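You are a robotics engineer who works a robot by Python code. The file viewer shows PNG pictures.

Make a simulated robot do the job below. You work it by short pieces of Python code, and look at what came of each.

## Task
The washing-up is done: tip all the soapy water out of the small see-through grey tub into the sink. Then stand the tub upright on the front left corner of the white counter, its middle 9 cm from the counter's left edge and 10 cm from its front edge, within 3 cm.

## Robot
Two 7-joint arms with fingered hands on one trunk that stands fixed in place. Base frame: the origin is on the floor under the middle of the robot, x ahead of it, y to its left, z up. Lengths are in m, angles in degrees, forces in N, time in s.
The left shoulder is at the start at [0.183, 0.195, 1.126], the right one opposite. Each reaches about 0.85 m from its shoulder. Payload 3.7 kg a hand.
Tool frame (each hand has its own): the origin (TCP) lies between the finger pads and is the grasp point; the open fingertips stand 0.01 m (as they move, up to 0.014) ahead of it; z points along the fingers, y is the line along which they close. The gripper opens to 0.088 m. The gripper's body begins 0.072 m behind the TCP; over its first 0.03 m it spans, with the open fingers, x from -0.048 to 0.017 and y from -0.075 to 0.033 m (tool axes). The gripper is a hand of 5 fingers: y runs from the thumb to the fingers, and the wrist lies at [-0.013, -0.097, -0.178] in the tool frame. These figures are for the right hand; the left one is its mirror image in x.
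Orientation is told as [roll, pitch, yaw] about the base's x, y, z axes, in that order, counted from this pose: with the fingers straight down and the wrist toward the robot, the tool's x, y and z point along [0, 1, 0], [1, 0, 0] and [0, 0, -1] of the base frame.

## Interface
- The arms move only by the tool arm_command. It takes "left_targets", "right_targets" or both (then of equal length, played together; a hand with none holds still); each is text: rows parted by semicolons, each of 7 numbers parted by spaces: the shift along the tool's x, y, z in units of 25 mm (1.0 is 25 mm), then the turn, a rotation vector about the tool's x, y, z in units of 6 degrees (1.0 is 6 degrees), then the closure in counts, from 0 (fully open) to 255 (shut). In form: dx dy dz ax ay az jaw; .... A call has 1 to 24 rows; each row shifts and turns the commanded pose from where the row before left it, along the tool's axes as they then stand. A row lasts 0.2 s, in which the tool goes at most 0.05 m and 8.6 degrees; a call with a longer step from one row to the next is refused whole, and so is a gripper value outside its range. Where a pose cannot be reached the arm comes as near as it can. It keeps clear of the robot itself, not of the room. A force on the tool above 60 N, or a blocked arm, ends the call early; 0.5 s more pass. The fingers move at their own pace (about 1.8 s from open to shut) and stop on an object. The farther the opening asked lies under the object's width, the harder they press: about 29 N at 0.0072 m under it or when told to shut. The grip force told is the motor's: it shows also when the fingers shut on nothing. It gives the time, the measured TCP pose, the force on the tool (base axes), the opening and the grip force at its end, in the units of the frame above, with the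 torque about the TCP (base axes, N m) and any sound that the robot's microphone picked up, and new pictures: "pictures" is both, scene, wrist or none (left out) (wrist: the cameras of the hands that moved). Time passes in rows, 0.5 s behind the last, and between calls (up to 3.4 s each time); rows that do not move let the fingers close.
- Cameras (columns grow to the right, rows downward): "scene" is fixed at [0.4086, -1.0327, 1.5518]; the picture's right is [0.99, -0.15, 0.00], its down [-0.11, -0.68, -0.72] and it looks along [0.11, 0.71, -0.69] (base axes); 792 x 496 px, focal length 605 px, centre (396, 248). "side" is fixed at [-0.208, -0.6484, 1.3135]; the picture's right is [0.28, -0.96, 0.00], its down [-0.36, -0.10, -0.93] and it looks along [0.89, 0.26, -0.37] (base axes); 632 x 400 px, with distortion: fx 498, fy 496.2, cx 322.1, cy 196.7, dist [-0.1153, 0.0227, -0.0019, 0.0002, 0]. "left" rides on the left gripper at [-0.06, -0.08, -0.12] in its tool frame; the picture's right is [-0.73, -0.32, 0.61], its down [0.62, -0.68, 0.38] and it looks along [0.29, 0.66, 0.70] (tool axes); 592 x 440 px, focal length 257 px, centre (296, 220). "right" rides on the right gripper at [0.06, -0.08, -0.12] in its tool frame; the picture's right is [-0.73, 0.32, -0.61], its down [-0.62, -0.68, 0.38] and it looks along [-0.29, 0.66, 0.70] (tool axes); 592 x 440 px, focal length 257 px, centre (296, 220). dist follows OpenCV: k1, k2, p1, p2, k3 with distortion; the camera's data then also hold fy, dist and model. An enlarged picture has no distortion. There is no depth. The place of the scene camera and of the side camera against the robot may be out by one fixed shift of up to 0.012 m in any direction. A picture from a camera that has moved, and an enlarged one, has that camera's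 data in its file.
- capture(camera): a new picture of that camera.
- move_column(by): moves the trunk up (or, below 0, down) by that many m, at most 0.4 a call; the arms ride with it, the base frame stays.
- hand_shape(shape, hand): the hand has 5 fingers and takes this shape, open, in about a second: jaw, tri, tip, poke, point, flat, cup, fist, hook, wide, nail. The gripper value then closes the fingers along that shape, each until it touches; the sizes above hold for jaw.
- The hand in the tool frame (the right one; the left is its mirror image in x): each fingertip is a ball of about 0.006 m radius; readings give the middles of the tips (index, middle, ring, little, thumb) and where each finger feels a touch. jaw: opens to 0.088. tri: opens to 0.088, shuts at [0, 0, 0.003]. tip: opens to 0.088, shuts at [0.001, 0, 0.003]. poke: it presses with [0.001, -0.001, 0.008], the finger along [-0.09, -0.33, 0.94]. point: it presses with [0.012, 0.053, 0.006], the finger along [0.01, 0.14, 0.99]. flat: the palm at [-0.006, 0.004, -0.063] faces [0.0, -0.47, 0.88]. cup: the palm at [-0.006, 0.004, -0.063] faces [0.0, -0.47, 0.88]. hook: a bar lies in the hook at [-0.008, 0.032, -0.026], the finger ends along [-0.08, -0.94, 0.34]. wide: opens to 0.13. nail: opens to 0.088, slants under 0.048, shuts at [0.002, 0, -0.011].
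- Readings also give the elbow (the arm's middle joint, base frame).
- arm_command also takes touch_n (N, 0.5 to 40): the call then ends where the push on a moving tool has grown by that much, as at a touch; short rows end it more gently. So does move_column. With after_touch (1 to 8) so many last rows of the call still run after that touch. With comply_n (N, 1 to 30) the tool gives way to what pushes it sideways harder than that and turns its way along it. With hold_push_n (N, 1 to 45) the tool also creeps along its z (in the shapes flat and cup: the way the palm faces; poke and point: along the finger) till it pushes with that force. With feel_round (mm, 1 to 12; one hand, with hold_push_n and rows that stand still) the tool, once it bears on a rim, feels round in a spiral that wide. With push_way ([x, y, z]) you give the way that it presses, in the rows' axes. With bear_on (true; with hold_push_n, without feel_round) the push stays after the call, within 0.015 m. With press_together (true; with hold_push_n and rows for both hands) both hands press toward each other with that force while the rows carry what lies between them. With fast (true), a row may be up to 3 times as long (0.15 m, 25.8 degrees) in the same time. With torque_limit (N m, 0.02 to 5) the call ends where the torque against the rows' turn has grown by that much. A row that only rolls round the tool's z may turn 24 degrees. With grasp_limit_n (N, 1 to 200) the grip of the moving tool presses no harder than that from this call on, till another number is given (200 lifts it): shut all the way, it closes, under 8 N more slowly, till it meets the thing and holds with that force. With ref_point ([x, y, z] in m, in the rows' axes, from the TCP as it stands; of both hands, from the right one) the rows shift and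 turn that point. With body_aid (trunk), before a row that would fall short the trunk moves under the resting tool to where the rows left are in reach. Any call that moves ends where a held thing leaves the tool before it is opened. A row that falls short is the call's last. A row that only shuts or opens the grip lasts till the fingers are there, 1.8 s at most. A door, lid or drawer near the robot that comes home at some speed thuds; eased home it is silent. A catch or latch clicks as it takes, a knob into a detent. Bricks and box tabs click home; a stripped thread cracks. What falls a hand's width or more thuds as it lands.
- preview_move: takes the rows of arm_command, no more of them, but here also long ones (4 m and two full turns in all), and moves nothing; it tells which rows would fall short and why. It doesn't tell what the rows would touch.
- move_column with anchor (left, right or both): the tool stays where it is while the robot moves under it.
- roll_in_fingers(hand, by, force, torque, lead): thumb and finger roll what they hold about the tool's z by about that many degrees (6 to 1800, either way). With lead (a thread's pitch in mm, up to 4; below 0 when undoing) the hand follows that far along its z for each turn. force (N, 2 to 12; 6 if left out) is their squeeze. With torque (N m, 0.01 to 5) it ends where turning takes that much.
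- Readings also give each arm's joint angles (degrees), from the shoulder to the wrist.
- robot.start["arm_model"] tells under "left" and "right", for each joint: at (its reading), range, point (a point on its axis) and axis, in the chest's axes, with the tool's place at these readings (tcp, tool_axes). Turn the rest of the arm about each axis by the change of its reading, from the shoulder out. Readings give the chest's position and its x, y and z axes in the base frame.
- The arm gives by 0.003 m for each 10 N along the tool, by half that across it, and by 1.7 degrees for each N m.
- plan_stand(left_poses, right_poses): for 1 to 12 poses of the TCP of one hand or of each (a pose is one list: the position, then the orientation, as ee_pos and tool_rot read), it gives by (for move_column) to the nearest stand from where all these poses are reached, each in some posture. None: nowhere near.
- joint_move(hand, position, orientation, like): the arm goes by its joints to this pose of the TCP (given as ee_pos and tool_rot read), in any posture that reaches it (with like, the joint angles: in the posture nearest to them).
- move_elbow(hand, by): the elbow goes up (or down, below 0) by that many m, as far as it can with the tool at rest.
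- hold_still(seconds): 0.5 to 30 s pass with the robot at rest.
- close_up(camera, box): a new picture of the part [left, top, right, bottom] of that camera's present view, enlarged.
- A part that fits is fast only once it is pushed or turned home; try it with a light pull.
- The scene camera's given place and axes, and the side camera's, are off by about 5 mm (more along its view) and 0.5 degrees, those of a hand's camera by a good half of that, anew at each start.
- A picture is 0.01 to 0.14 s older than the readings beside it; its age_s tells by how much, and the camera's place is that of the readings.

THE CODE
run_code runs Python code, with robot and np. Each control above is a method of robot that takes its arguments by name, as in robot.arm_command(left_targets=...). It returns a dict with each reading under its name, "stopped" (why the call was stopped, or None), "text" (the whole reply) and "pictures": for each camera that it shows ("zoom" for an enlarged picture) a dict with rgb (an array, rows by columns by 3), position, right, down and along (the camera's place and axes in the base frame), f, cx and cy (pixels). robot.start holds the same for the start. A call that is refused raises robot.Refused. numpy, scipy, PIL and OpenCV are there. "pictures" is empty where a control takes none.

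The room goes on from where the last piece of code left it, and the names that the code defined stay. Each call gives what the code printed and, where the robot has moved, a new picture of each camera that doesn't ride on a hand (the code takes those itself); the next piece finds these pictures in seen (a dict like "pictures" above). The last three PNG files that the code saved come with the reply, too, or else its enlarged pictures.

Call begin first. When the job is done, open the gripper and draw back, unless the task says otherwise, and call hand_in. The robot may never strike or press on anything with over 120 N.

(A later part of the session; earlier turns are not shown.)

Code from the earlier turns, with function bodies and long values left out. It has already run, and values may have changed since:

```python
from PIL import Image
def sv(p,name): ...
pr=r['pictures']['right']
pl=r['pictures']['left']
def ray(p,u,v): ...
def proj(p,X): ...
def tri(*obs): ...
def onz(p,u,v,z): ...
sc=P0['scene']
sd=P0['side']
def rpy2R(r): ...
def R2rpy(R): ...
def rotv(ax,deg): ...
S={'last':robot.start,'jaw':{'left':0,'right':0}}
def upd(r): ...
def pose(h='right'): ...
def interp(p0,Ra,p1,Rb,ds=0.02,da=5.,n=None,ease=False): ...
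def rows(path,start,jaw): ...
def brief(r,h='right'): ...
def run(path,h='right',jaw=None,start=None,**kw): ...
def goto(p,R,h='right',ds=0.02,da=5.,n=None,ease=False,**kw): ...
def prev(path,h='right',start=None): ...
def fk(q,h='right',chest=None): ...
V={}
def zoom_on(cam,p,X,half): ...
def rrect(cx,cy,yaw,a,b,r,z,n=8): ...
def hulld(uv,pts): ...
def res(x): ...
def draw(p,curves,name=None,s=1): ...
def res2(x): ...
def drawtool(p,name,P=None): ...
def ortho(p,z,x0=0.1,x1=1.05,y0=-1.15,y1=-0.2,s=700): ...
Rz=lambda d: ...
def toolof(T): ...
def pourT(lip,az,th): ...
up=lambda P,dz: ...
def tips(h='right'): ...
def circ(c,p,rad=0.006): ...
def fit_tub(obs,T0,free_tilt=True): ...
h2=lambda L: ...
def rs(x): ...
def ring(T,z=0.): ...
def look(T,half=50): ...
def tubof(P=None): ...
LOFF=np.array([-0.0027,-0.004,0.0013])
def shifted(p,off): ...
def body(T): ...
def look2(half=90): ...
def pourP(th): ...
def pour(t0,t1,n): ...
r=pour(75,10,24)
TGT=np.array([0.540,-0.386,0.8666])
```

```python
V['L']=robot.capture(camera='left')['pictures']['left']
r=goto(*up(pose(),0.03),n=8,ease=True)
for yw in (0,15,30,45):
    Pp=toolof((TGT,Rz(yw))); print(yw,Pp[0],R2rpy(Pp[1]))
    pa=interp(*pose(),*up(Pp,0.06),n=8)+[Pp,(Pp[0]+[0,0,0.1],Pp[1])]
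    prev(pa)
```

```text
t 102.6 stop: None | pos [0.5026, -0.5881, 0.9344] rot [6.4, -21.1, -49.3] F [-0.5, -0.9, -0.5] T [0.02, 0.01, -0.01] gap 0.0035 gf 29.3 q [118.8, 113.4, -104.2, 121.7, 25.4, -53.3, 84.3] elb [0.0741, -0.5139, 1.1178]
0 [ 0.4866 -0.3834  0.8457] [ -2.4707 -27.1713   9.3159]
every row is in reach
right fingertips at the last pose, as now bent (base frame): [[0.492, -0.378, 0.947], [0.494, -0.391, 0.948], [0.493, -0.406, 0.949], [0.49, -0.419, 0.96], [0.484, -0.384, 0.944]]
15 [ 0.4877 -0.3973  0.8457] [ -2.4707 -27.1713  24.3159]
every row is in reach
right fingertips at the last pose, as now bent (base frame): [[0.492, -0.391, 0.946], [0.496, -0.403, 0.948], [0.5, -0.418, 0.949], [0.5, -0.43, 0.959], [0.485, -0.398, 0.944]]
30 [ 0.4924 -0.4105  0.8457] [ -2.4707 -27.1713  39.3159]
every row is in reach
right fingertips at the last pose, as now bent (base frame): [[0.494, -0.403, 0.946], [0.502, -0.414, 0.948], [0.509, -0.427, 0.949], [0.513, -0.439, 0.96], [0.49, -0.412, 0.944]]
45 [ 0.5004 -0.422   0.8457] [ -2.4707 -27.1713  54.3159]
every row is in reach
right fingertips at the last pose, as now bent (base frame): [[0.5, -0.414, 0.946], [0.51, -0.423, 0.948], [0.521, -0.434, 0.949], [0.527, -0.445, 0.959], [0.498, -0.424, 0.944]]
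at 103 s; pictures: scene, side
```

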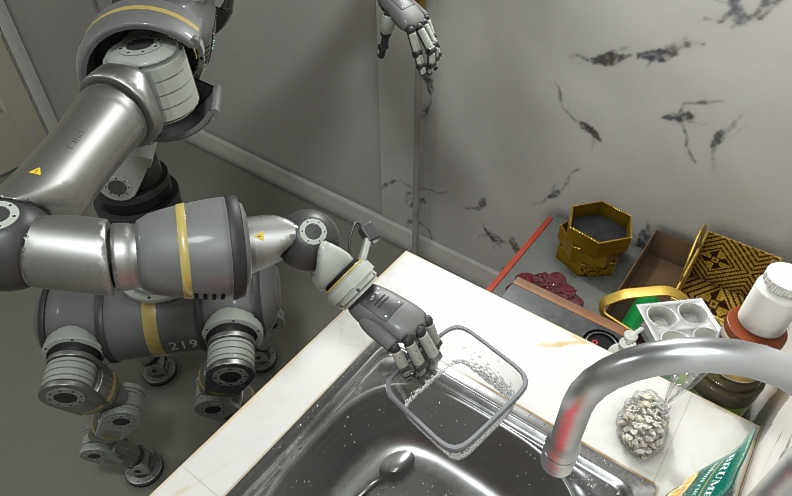

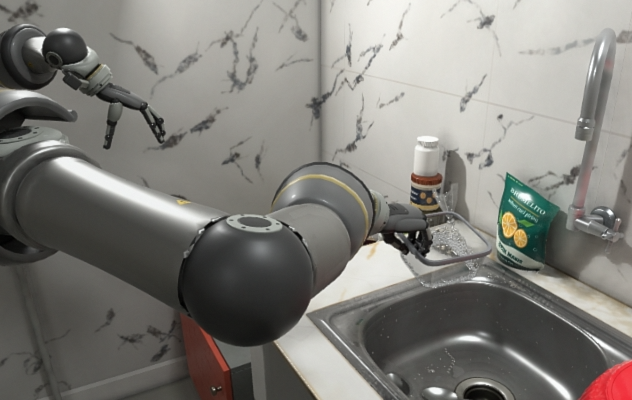

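```python
Pp=toolof((TGT+[0,0,0.055],Rz(45)@rotv([0,1,0],5)))
pa=interp(*pose(),*Pp,n=46,ease=True)
r=run(pa); print(r.get('right_touch'))
look(tubof(),70)
s_=zoom_on('scene',sc,tubof()[0]-[0,0,0.03],80); sv(s_,'s.png')
```

```text
t 107.9 stop: None | pos [0.5003, -0.5012, 0.9193] rot [2.2, -23.2, 6.0] F [-0.4, 0.0, 0.0] T [0.0, 0.03, 0.0] gap 0.0037 gf 29.1 q [71.6, 118.0, -79.6, 116.7, 41.3, 9.8, 51.6] elb [0.0944, -0.502, 1.2216]
t 112.8 stop: None | pos [0.4978, -0.4242, 0.9065] rot [-1.3, -22.1, 53.9] F [-0.3, 0.4, -0.3] T [0.03, 0.05, -0.02] gap 0.0039 gf 28.8 q [39.2, 111.9, -52.0, 104.9, 9.6, 45.9, 59.6] elb [0.1799, -0.5128, 1.2305]
[[0.005, 0.0027, 0.0021], [-0.0076, 0.0012, 0.0007], [-0.0221, -0.0006, 0.0002], [-0.0347, 0.0004, -0.0122], [0.0005, 0.0001, 0.0009]]
at 113 s; pictures: scene, side, R.png, Lz.png, s.png
```

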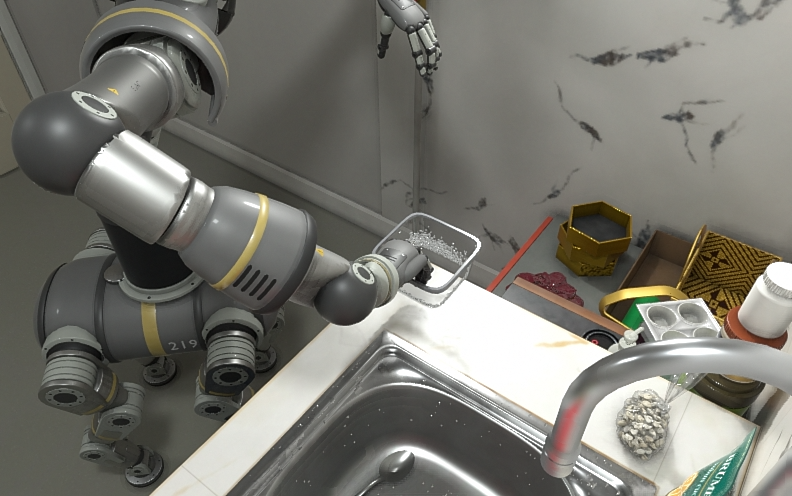

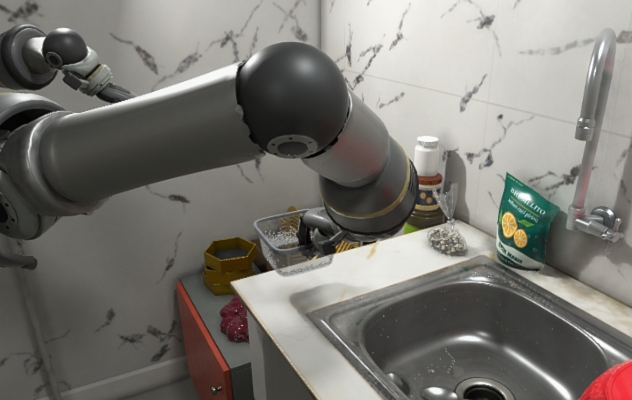

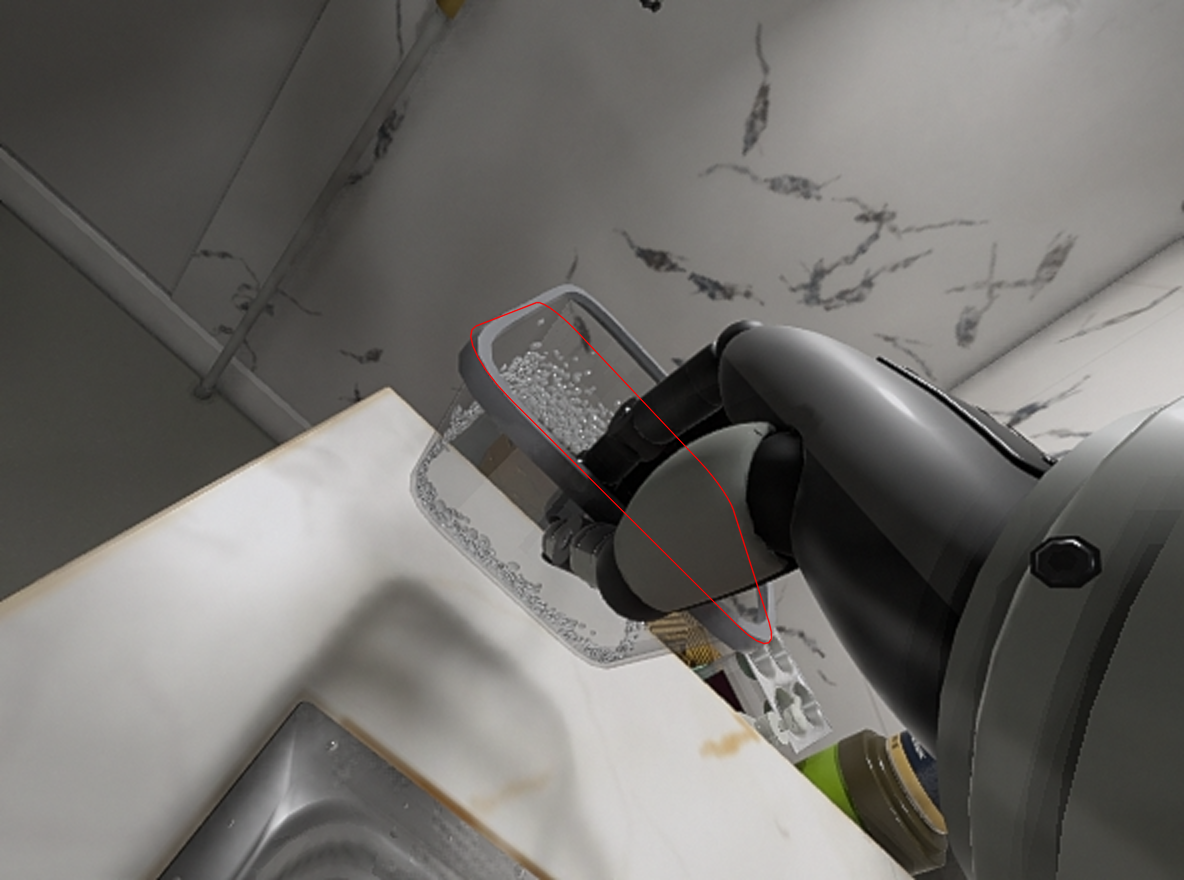

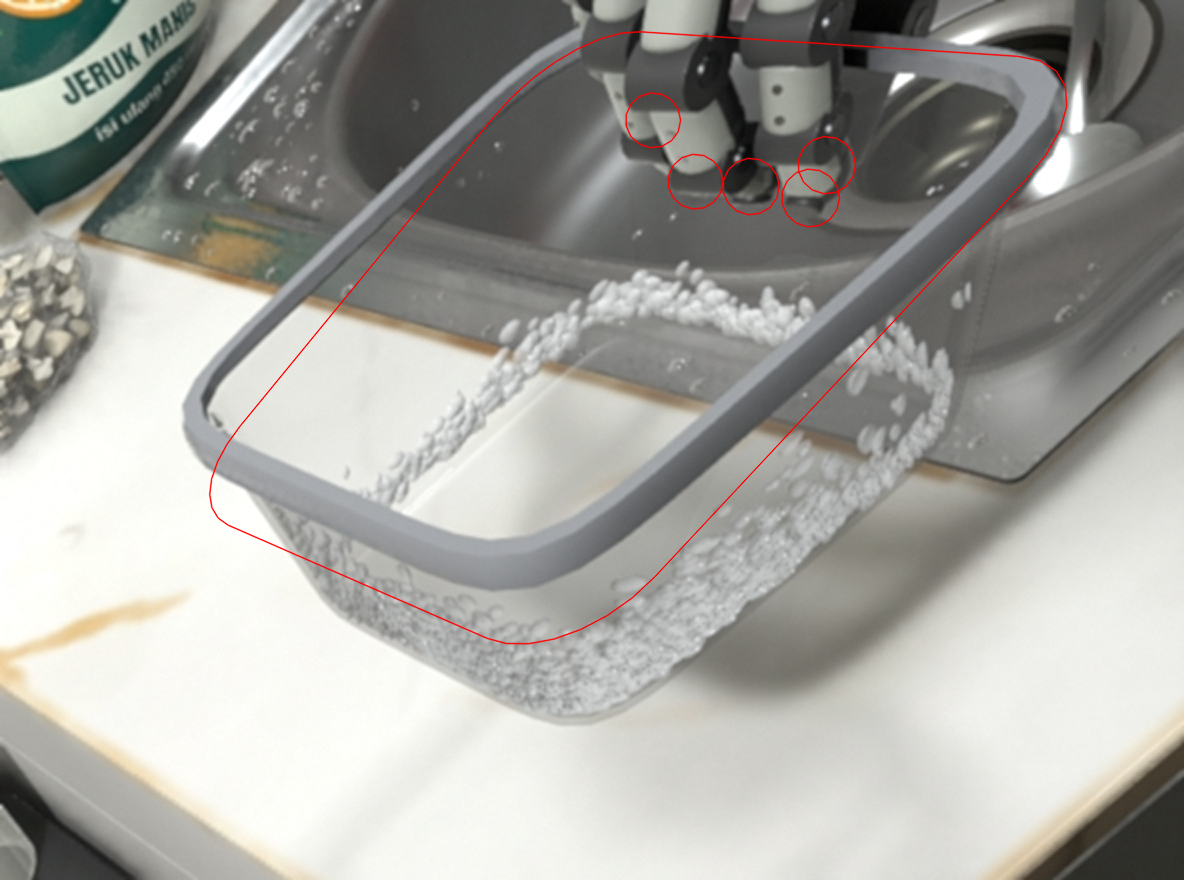

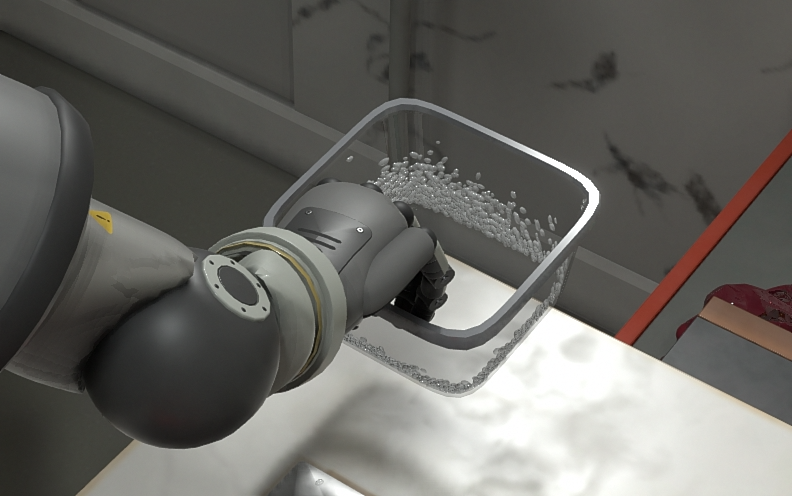

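```python
T4=fit_tub([(V['R'],h2([(458,360),(466,340),(490,322),(545,292),(570,284),(595,295),(660,368),(774,600),(772,635),(750,652),(715,632),(560,490),(490,420),(465,388)]),1),
 (shifted(V['Lz'],LOFF),h2([(183,415),(190,445),(215,472),(330,530),(440,578),(490,590),(550,580),(610,545),(800,385),(1010,195),(1055,135),(1064,90),(1045,58),(1000,44),(870,30),(575,33),(520,68),(360,215),(205,368)]),1)],tubof())
p,R=pose(); Grel=(T4[1].T@(p-T4[0]),T4[1].T@R); G=Grel; print(G[0],R2rpy(G[1]))
for zc in (0.795,0.80):
    c=onz(V['R'],388/2,387/2,zc); fe=onz(V['R'],0,601/2,zc); le=onz(V['R'],912/2,879/2,zc); sk=onz(V['R'],303/2,701/2,zc)
    print(zc,c,fe,le,sk,np.degrees(np.arctan2(*(fe-c)[[1,0]])),np.degrees(np.arctan2(*(le-c)[[1,0]])))
print(tri((V['R'],194,193.5),(pr,105,146),(shifted(pl,LOFF),513,226),(shifted(V['l2'],LOFF),449,185)))
print(tri((V['R'],151.5,350.5),(pr,177,241),(shifted(V['Lz'],LOFF),1017/2,483/2)))
```

```text
tub [ 0.5412 -0.3875  0.93  ] rpy [-0.3135 -3.8417 44.1003] rms mm 1.0621804679055995
[-0.0582  0.004  -0.0197] [ -0.286  -18.3648   9.4594]
0.795 [ 0.5356 -0.2459  0.795 ] [ 0.3967 -0.3848  0.795 ] [ 0.9244 -0.6315  0.795 ] [ 0.4728 -0.423   0.795 ] -135.00677390005248 -44.762321856168235
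0.8 [ 0.5316 -0.2521  0.8   ] [ 0.3963 -0.3874  0.8   ] [ 0.9103 -0.6277  0.8   ] [ 0.4704 -0.4246  0.8   ] -135.00677390005248 -44.76232185616824
(array([ 0.5347, -0.2501,  0.798 ]), array([0.0015, 0.0028, 0.0035, 0.0013]))
(array([ 0.4709, -0.4229,  0.8011]), array([0.0021, 0.0024, 0.0008]))
at 113 s; pictures: none, as the robot has not moved
```

```python
TGT=np.array([0.540,-0.3854,0.8666])
Pp=toolof((TGT+[0,0,0.015],Rz(45)@rotv([0,1,0],0.5)))
r=goto(*Pp,n=14,ease=True)
r=upd(robot.hold_still(seconds=1)); brief(r); print(tubof()[0])
Pp=toolof((TGT+[0,0,-0.005],Rz(45)@rotv([0,1,0],0.5)))
r=goto(*Pp,n=16,touch_n=2.0)
r=upd(robot.hold_still(seconds=1.5)); brief(r); print(r.get('right_mean force'),tubof()[0])
look(tubof(),65)
s_=zoom_on('side',sd,tubof()[0]-[0,0,0.03],60); sv(s_,'s.png')
```

```text
t 116.0 stop: None | pos [0.4972, -0.4234, 0.8621] rot [-0.3, -17.6, 54.3] F [-1.4, -0.4, -0.6] T [-0.02, 0.01, -0.01] gap 0.004 gf 28.9 q [33.3, 107.7, -48.5, 103.3, 3.7, 42.0, 61.7] elb [0.1954, -0.5164, 1.2082]
t 117.0 stop: None | pos [0.4972, -0.4234, 0.8625] rot [-0.3, -17.6, 54.3] F [1.0, -0.4, 0.4] T [-0.05, 0.02, 0.03] gap 0.004 gf 28.8 q [33.3, 107.7, -48.5, 103.3, 3.8, 42.0, 61.7] elb [0.1954, -0.5164, 1.2082]
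[ 0.5414 -0.385   0.8814]
t 120.6 stop: stopped in row 16 (right hand): the force on the tool changed by as much as was asked; the commanded pose now lies on the row's line, as far along as the tool got | pos [0.4958, -0.4235, 0.8448] rot [-0.2, -18.1, 54.7] F [0.2, -1.1, 1.6] T [-0.01, 0.0, 0.0] gap 0.0036 gf 28.8 q [32.6, 105.4, -48.9, 102.0, 3.2, 41.9, 60.4] elb [0.1949, -0.5249, 1.1964]
t 122.1 stop: None | pos [0.4958, -0.4235, 0.8448] rot [-0.2, -18.1, 54.7] F [-0.7, 1.1, 0.4] T [-0.05, -0.03, -0.01] gap 0.0042 gf 28.8 q [32.6, 105.4, -48.9, 102.0, 3.2, 41.9, 60.4] elb [0.1949, -0.5249, 1.1964]
[0.05, 0.32, 0.85] [ 0.5397 -0.3849  0.8642]
at 122 s; pictures: scene, side, R.png, Lz.png, s.png
```

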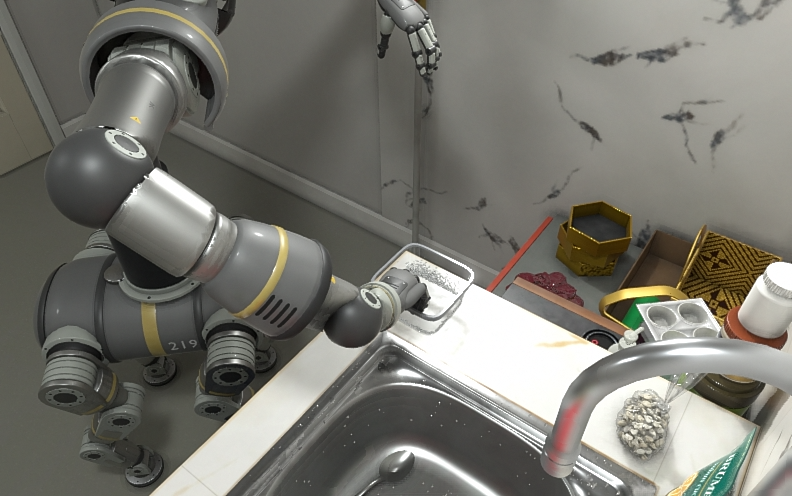

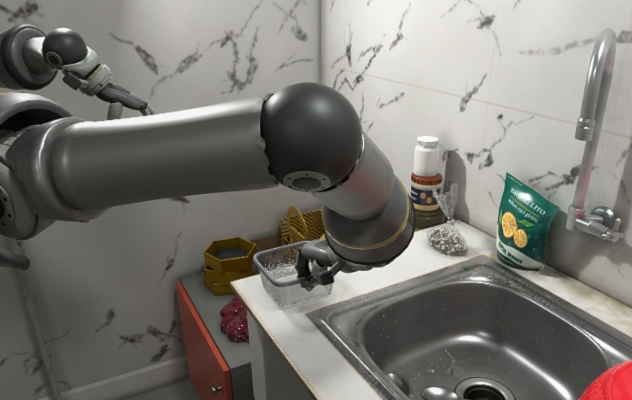

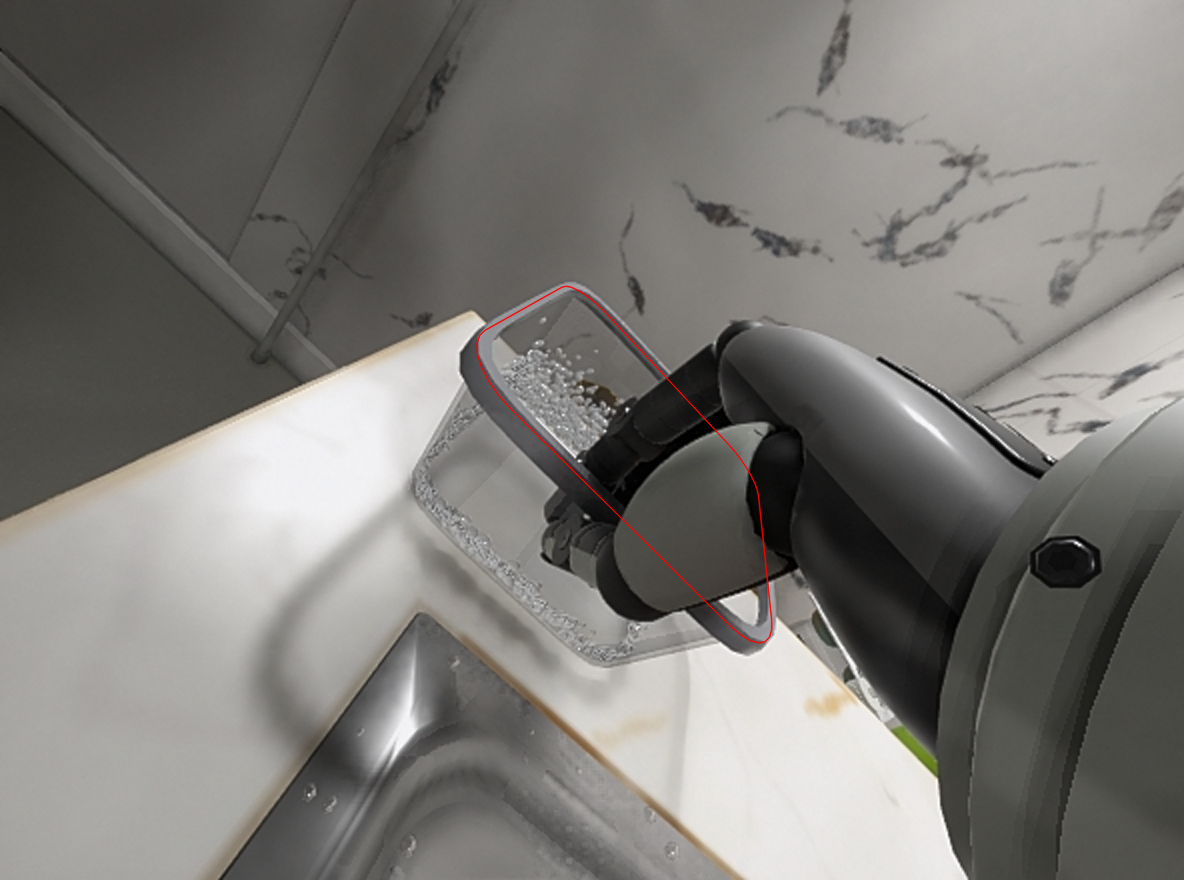

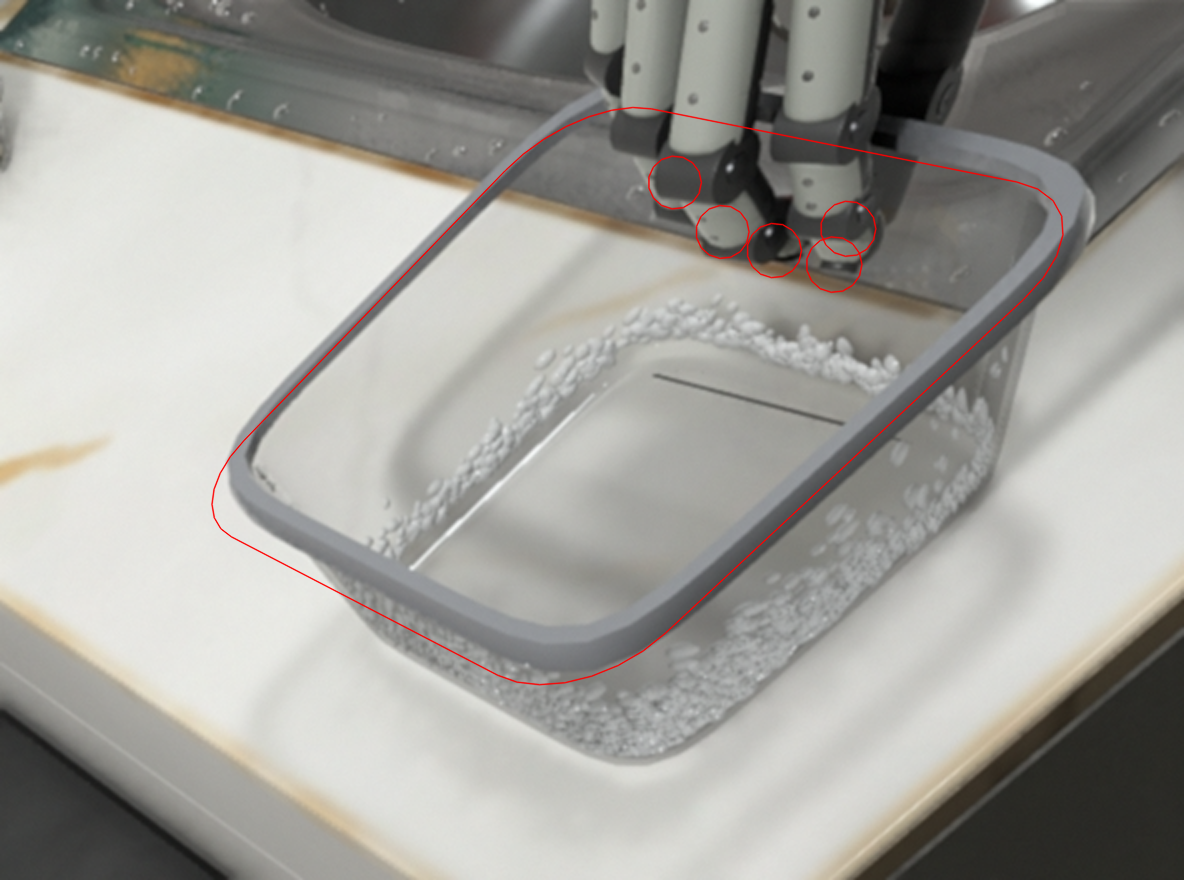

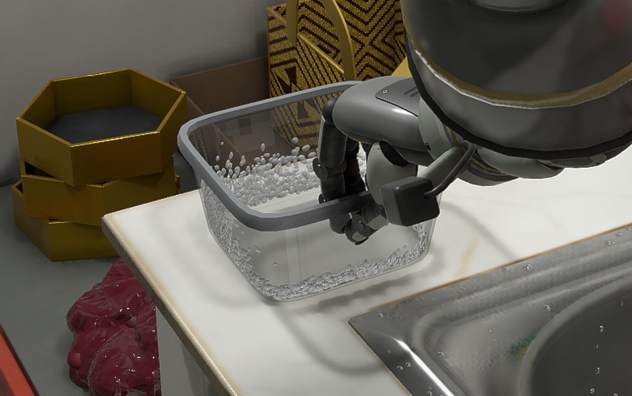

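```python
Tend=tubof()
js=[240,225,210,190,170,150,130,115,110,110,110]
r=upd(robot.arm_command(right_targets='; '.join('0 0 0 0 0 0 %d'%j for j in js))); S['jaw']['right']=110; brief(r); print(r.get('right_touch'),r['right_fingertips'])
look(Tend,65)
```

```text
t 126.5 stop: None | pos [0.4959, -0.4235, 0.8445] rot [-0.2, -18.0, 54.6] F [0.7, 0.0, 1.1] T [0.01, 0.0, 0.0] gap 0.0496 gf 0.1 q [32.6, 105.4, -48.9, 102.0, 3.2, 41.9, 60.4] elb [0.1953, -0.521, 1.1963]
None [[0.0047, 0.0317, 0.0033], [-0.009, 0.031, 0.0031], [-0.0239, 0.0313, 0.0001], [-0.0352, 0.0323, -0.01], [0.0001, -0.0308, 0.0029]]
at 127 s; pictures: scene, side, R.png, Lz.png
```

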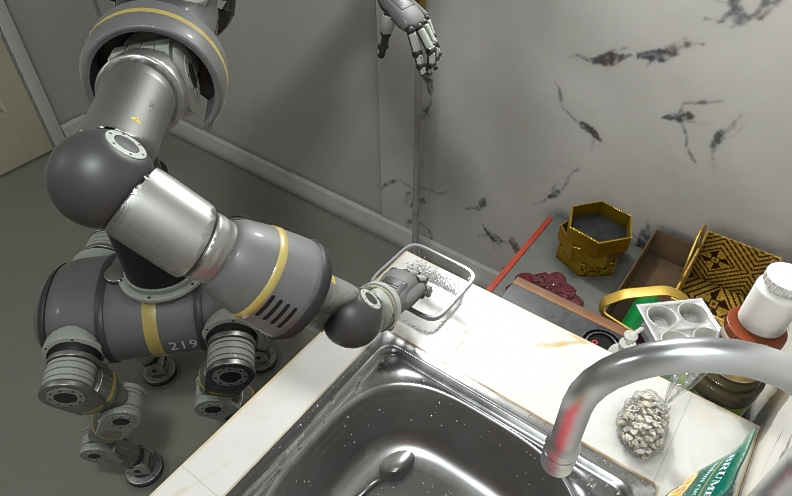

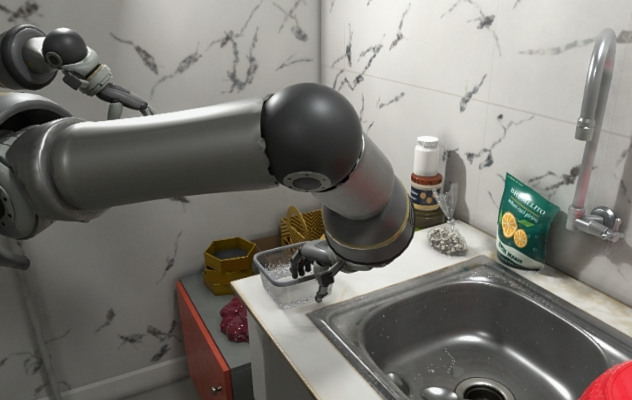

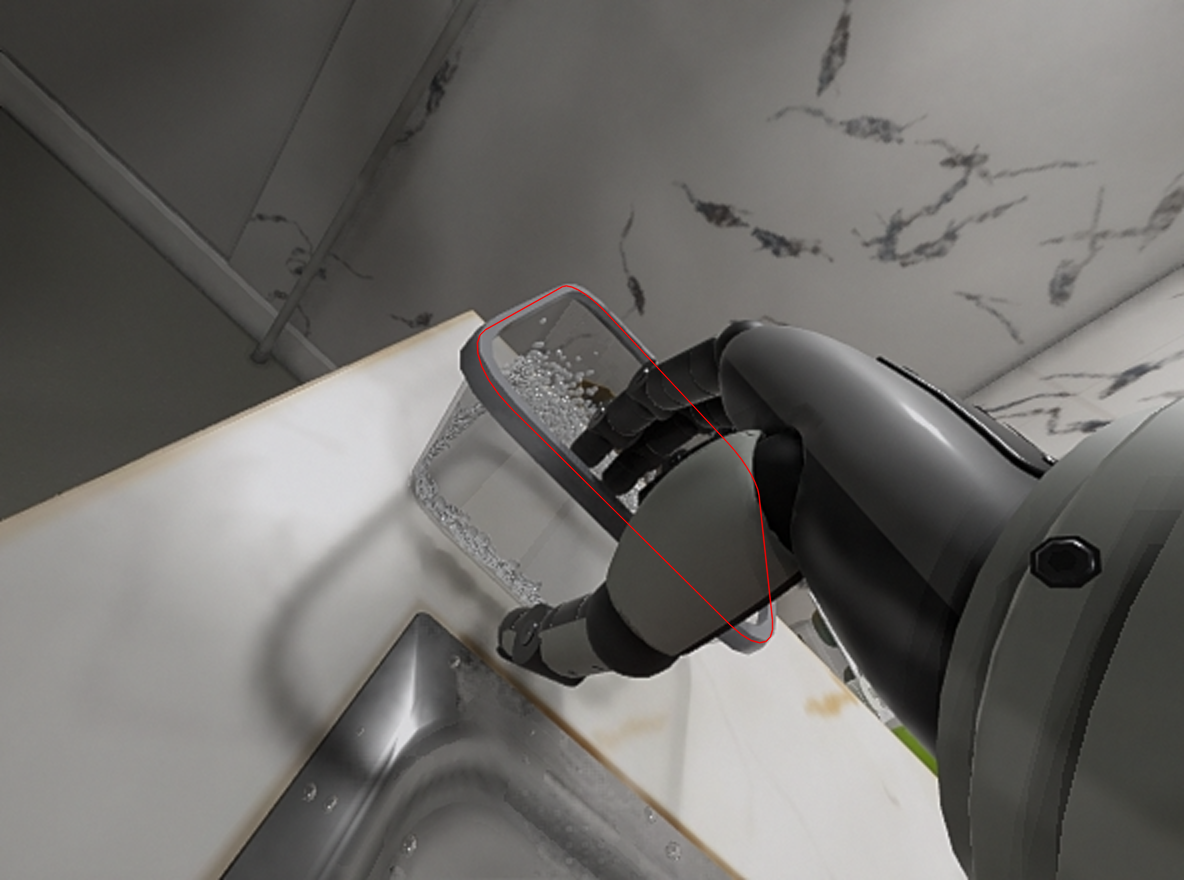

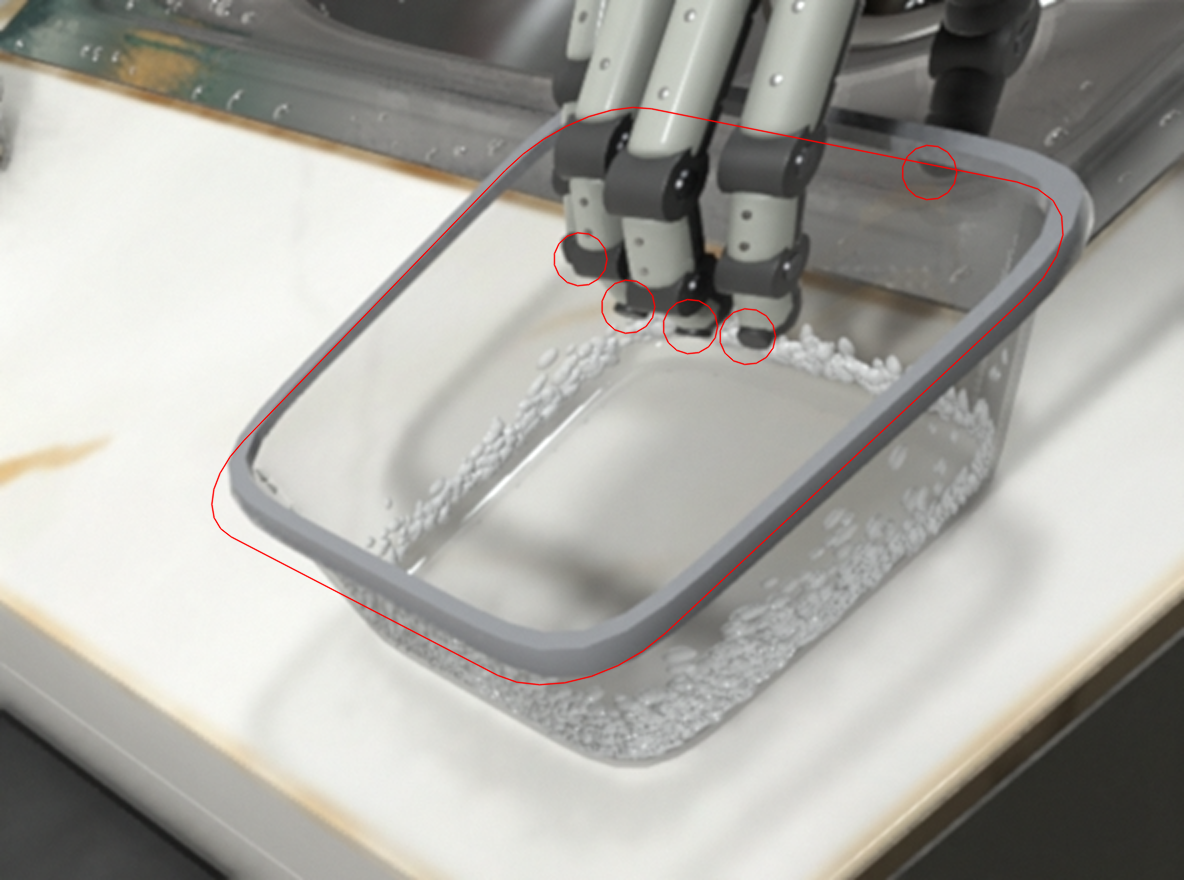

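```python
p,R=pose()
r=goto(p+[-0.005,-0.005,0.075],R,n=16,ease=True)
tgt=(np.array([0.46,-0.52,1.03]),rpy2R([0,5,30]))
prev(interp(*pose(),*tgt,n=6))
r=goto(*tgt,n=20,ease=True,jaw=0)
r=upd(robot.hold_still(seconds=2)); brief(r)
V['F']=robot.capture(camera='right')['pictures']['right']
V['Fz']=zoom_on('right',V['F'],[0.535,-0.365,0.82],105); sv(V['Fz'],'tmp.png')
draw(V['Fz'],[ring(Tend)],'Fz.png',2)
s_=zoom_on('scene',sc,[0.55,-0.38,0.83],75); sv(s_,'s.png')
s_=zoom_on('side',sd,[0.55,-0.38,0.83],60); sv(s_,'s2.png')
```

```text
t 130.0 stop: None | pos [0.491, -0.4262, 0.921] rot [-0.2, -18.0, 54.5] F [0.3, -0.3, 0.3] T [0.01, -0.01, -0.02] gap 0.0496 gf 0.0 q [36.6, 116.2, -49.3, 106.2, 7.5, 46.6, 63.5] elb [0.1811, -0.5041, 1.2535]
every row is in reach
right fingertips at the last pose, as now bent (base frame): [[0.484, -0.502, 1.024], [0.491, -0.514, 1.024], [0.499, -0.527, 1.027], [0.506, -0.535, 1.036], [0.433, -0.537, 1.029]]
t 134.4 stop: None | pos [0.4591, -0.521, 1.0305] rot [0.0, 4.7, 30.2] F [-0.4, 0.4, -0.6] T [0.0, 0.0, -0.01] gap 0.083 gf 0.0 q [35.0, 139.5, -48.3, 103.8, -0.3, 45.7, 95.8] elb [0.1681, -0.4316, 1.366]
t 136.4 stop: None | pos [0.4591, -0.521, 1.0306] rot [0.0, 4.7, 30.2] F [-0.3, 0.2, -0.4] T [0.03, -0.01, 0.0] gap 0.083 gf 0.1 q [34.9, 139.6, -48.3, 103.8, -0.2, 45.7, 95.7] elb [0.1681, -0.4316, 1.366]
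at 136 s; pictures: scene, side, Fz.png, s.png, s2.png
```

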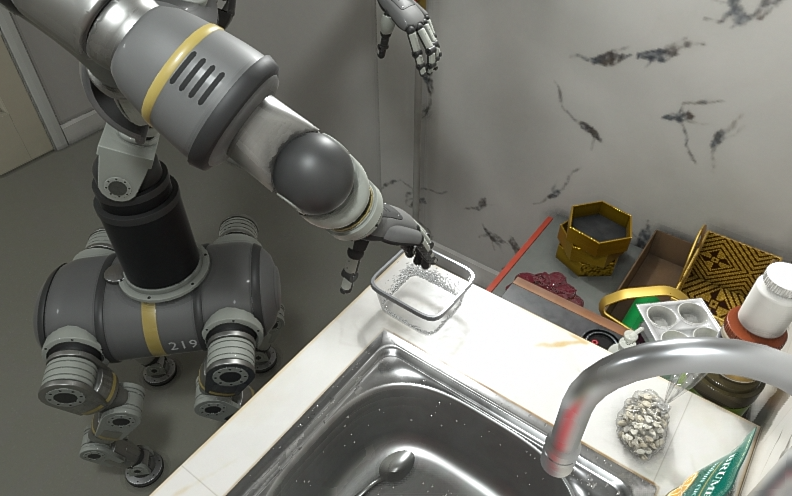

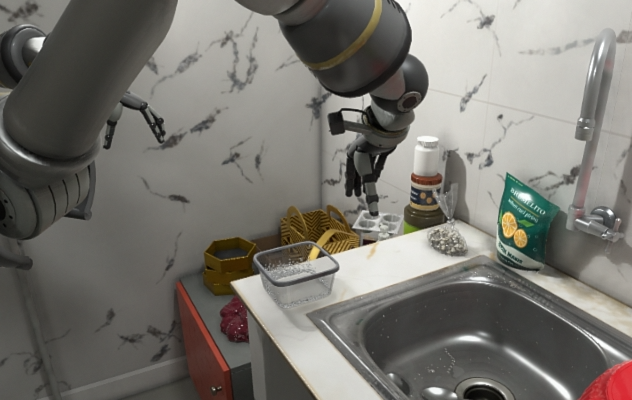

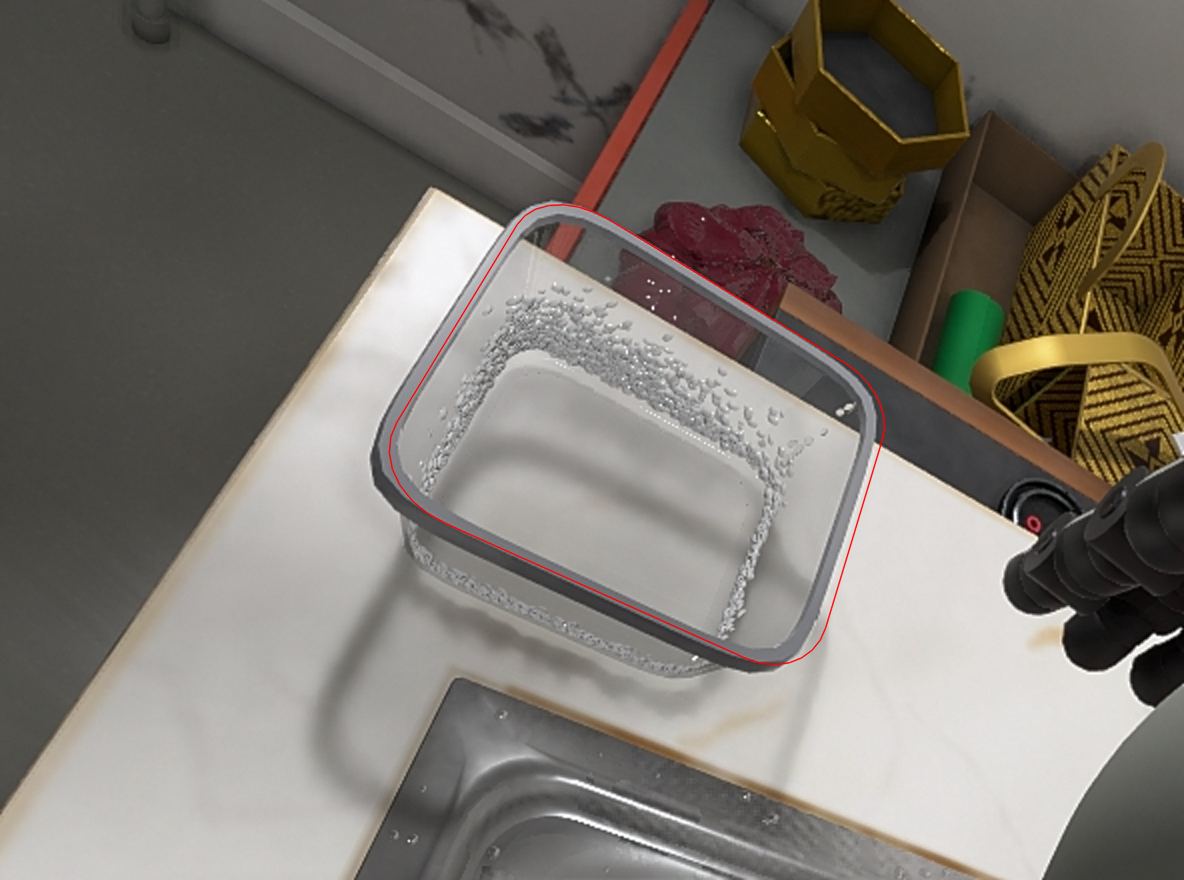

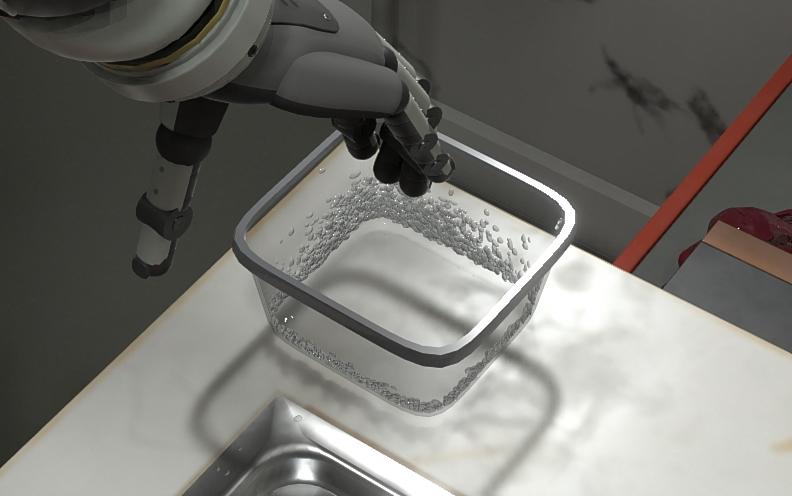

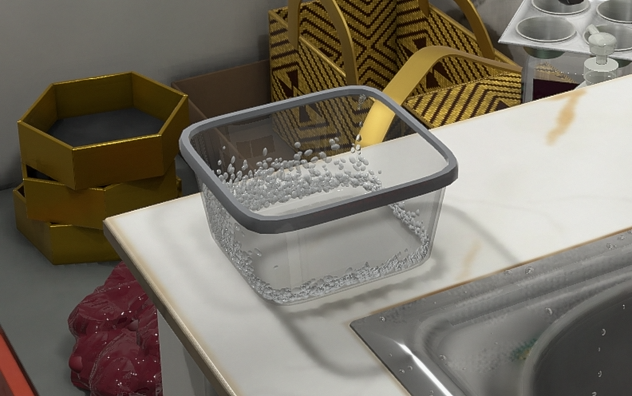

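```python
Tf=fit_tub([(V['Fz'],h2([(370,460),(380,425),(440,330),(510,220),(530,205),(555,200),(590,207),(720,285),(850,368),(875,395),(878,430),(848,535),(812,640),(795,662),(760,672),(725,665),(570,598),(410,520),(378,490)]),1)],Tend,free_tilt=False)
zc=Tf[0][2]-0.0676
c=onz(V['Fz'],432/2,187/2,zc); fe=onz(V['Fz'],0,812/2,zc); le=onz(V['Fz'],1030/2,534/2,zc)
d=lambda e:abs(np.cross((e-c)/np.linalg.norm(e-c),Tf[0]-c)[2])
print('corner',c,'from left edge %.3f, from front edge %.3f'%(d(le),d(fe)))
n1=robot.capture(camera='side')['pictures']['side']; n2=robot.capture(camera='scene')['pictures']['scene']
Image.fromarray(np.vstack([np.hstack([sd['rgb'],n1['rgb']])])).save('cmp1.png')
Image.fromarray(np.vstack([np.hstack([sc['rgb'][150:,300:],n2['rgb'][150:,300:]])])).save('cmp2.png')
```

```text
tub [ 0.5357 -0.3853  0.8673] rpy [ 0.0354  0.2705 44.6571] rms mm 0.49380654064540613
corner [ 0.5309 -0.2504  0.7997] from left edge 0.092, from front edge 0.099
at 136 s; pictures: cmp1.png, cmp2.png
```

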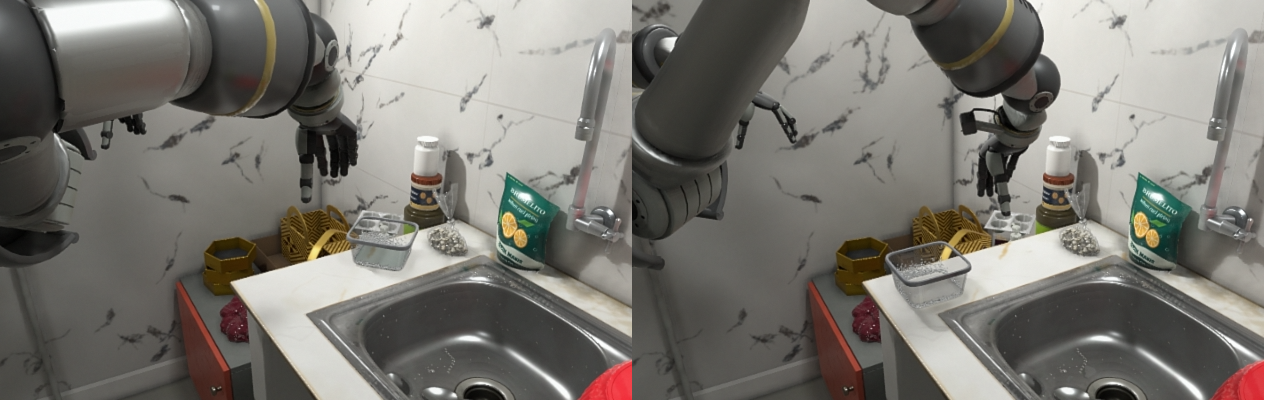

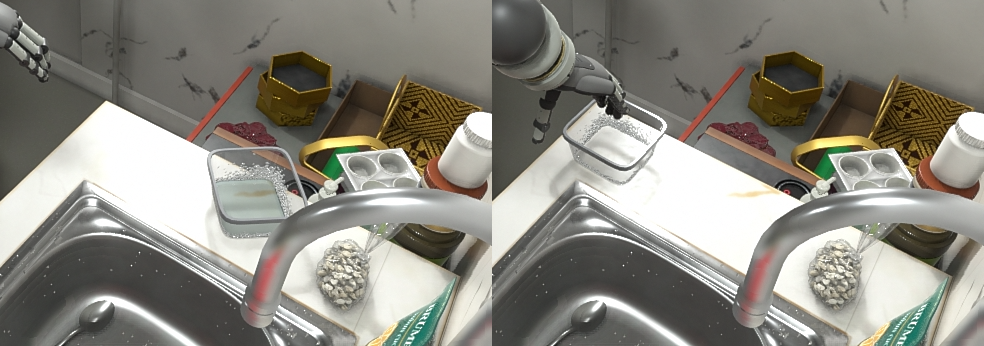

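Request:
hand_in()

```text
Handed in.
```

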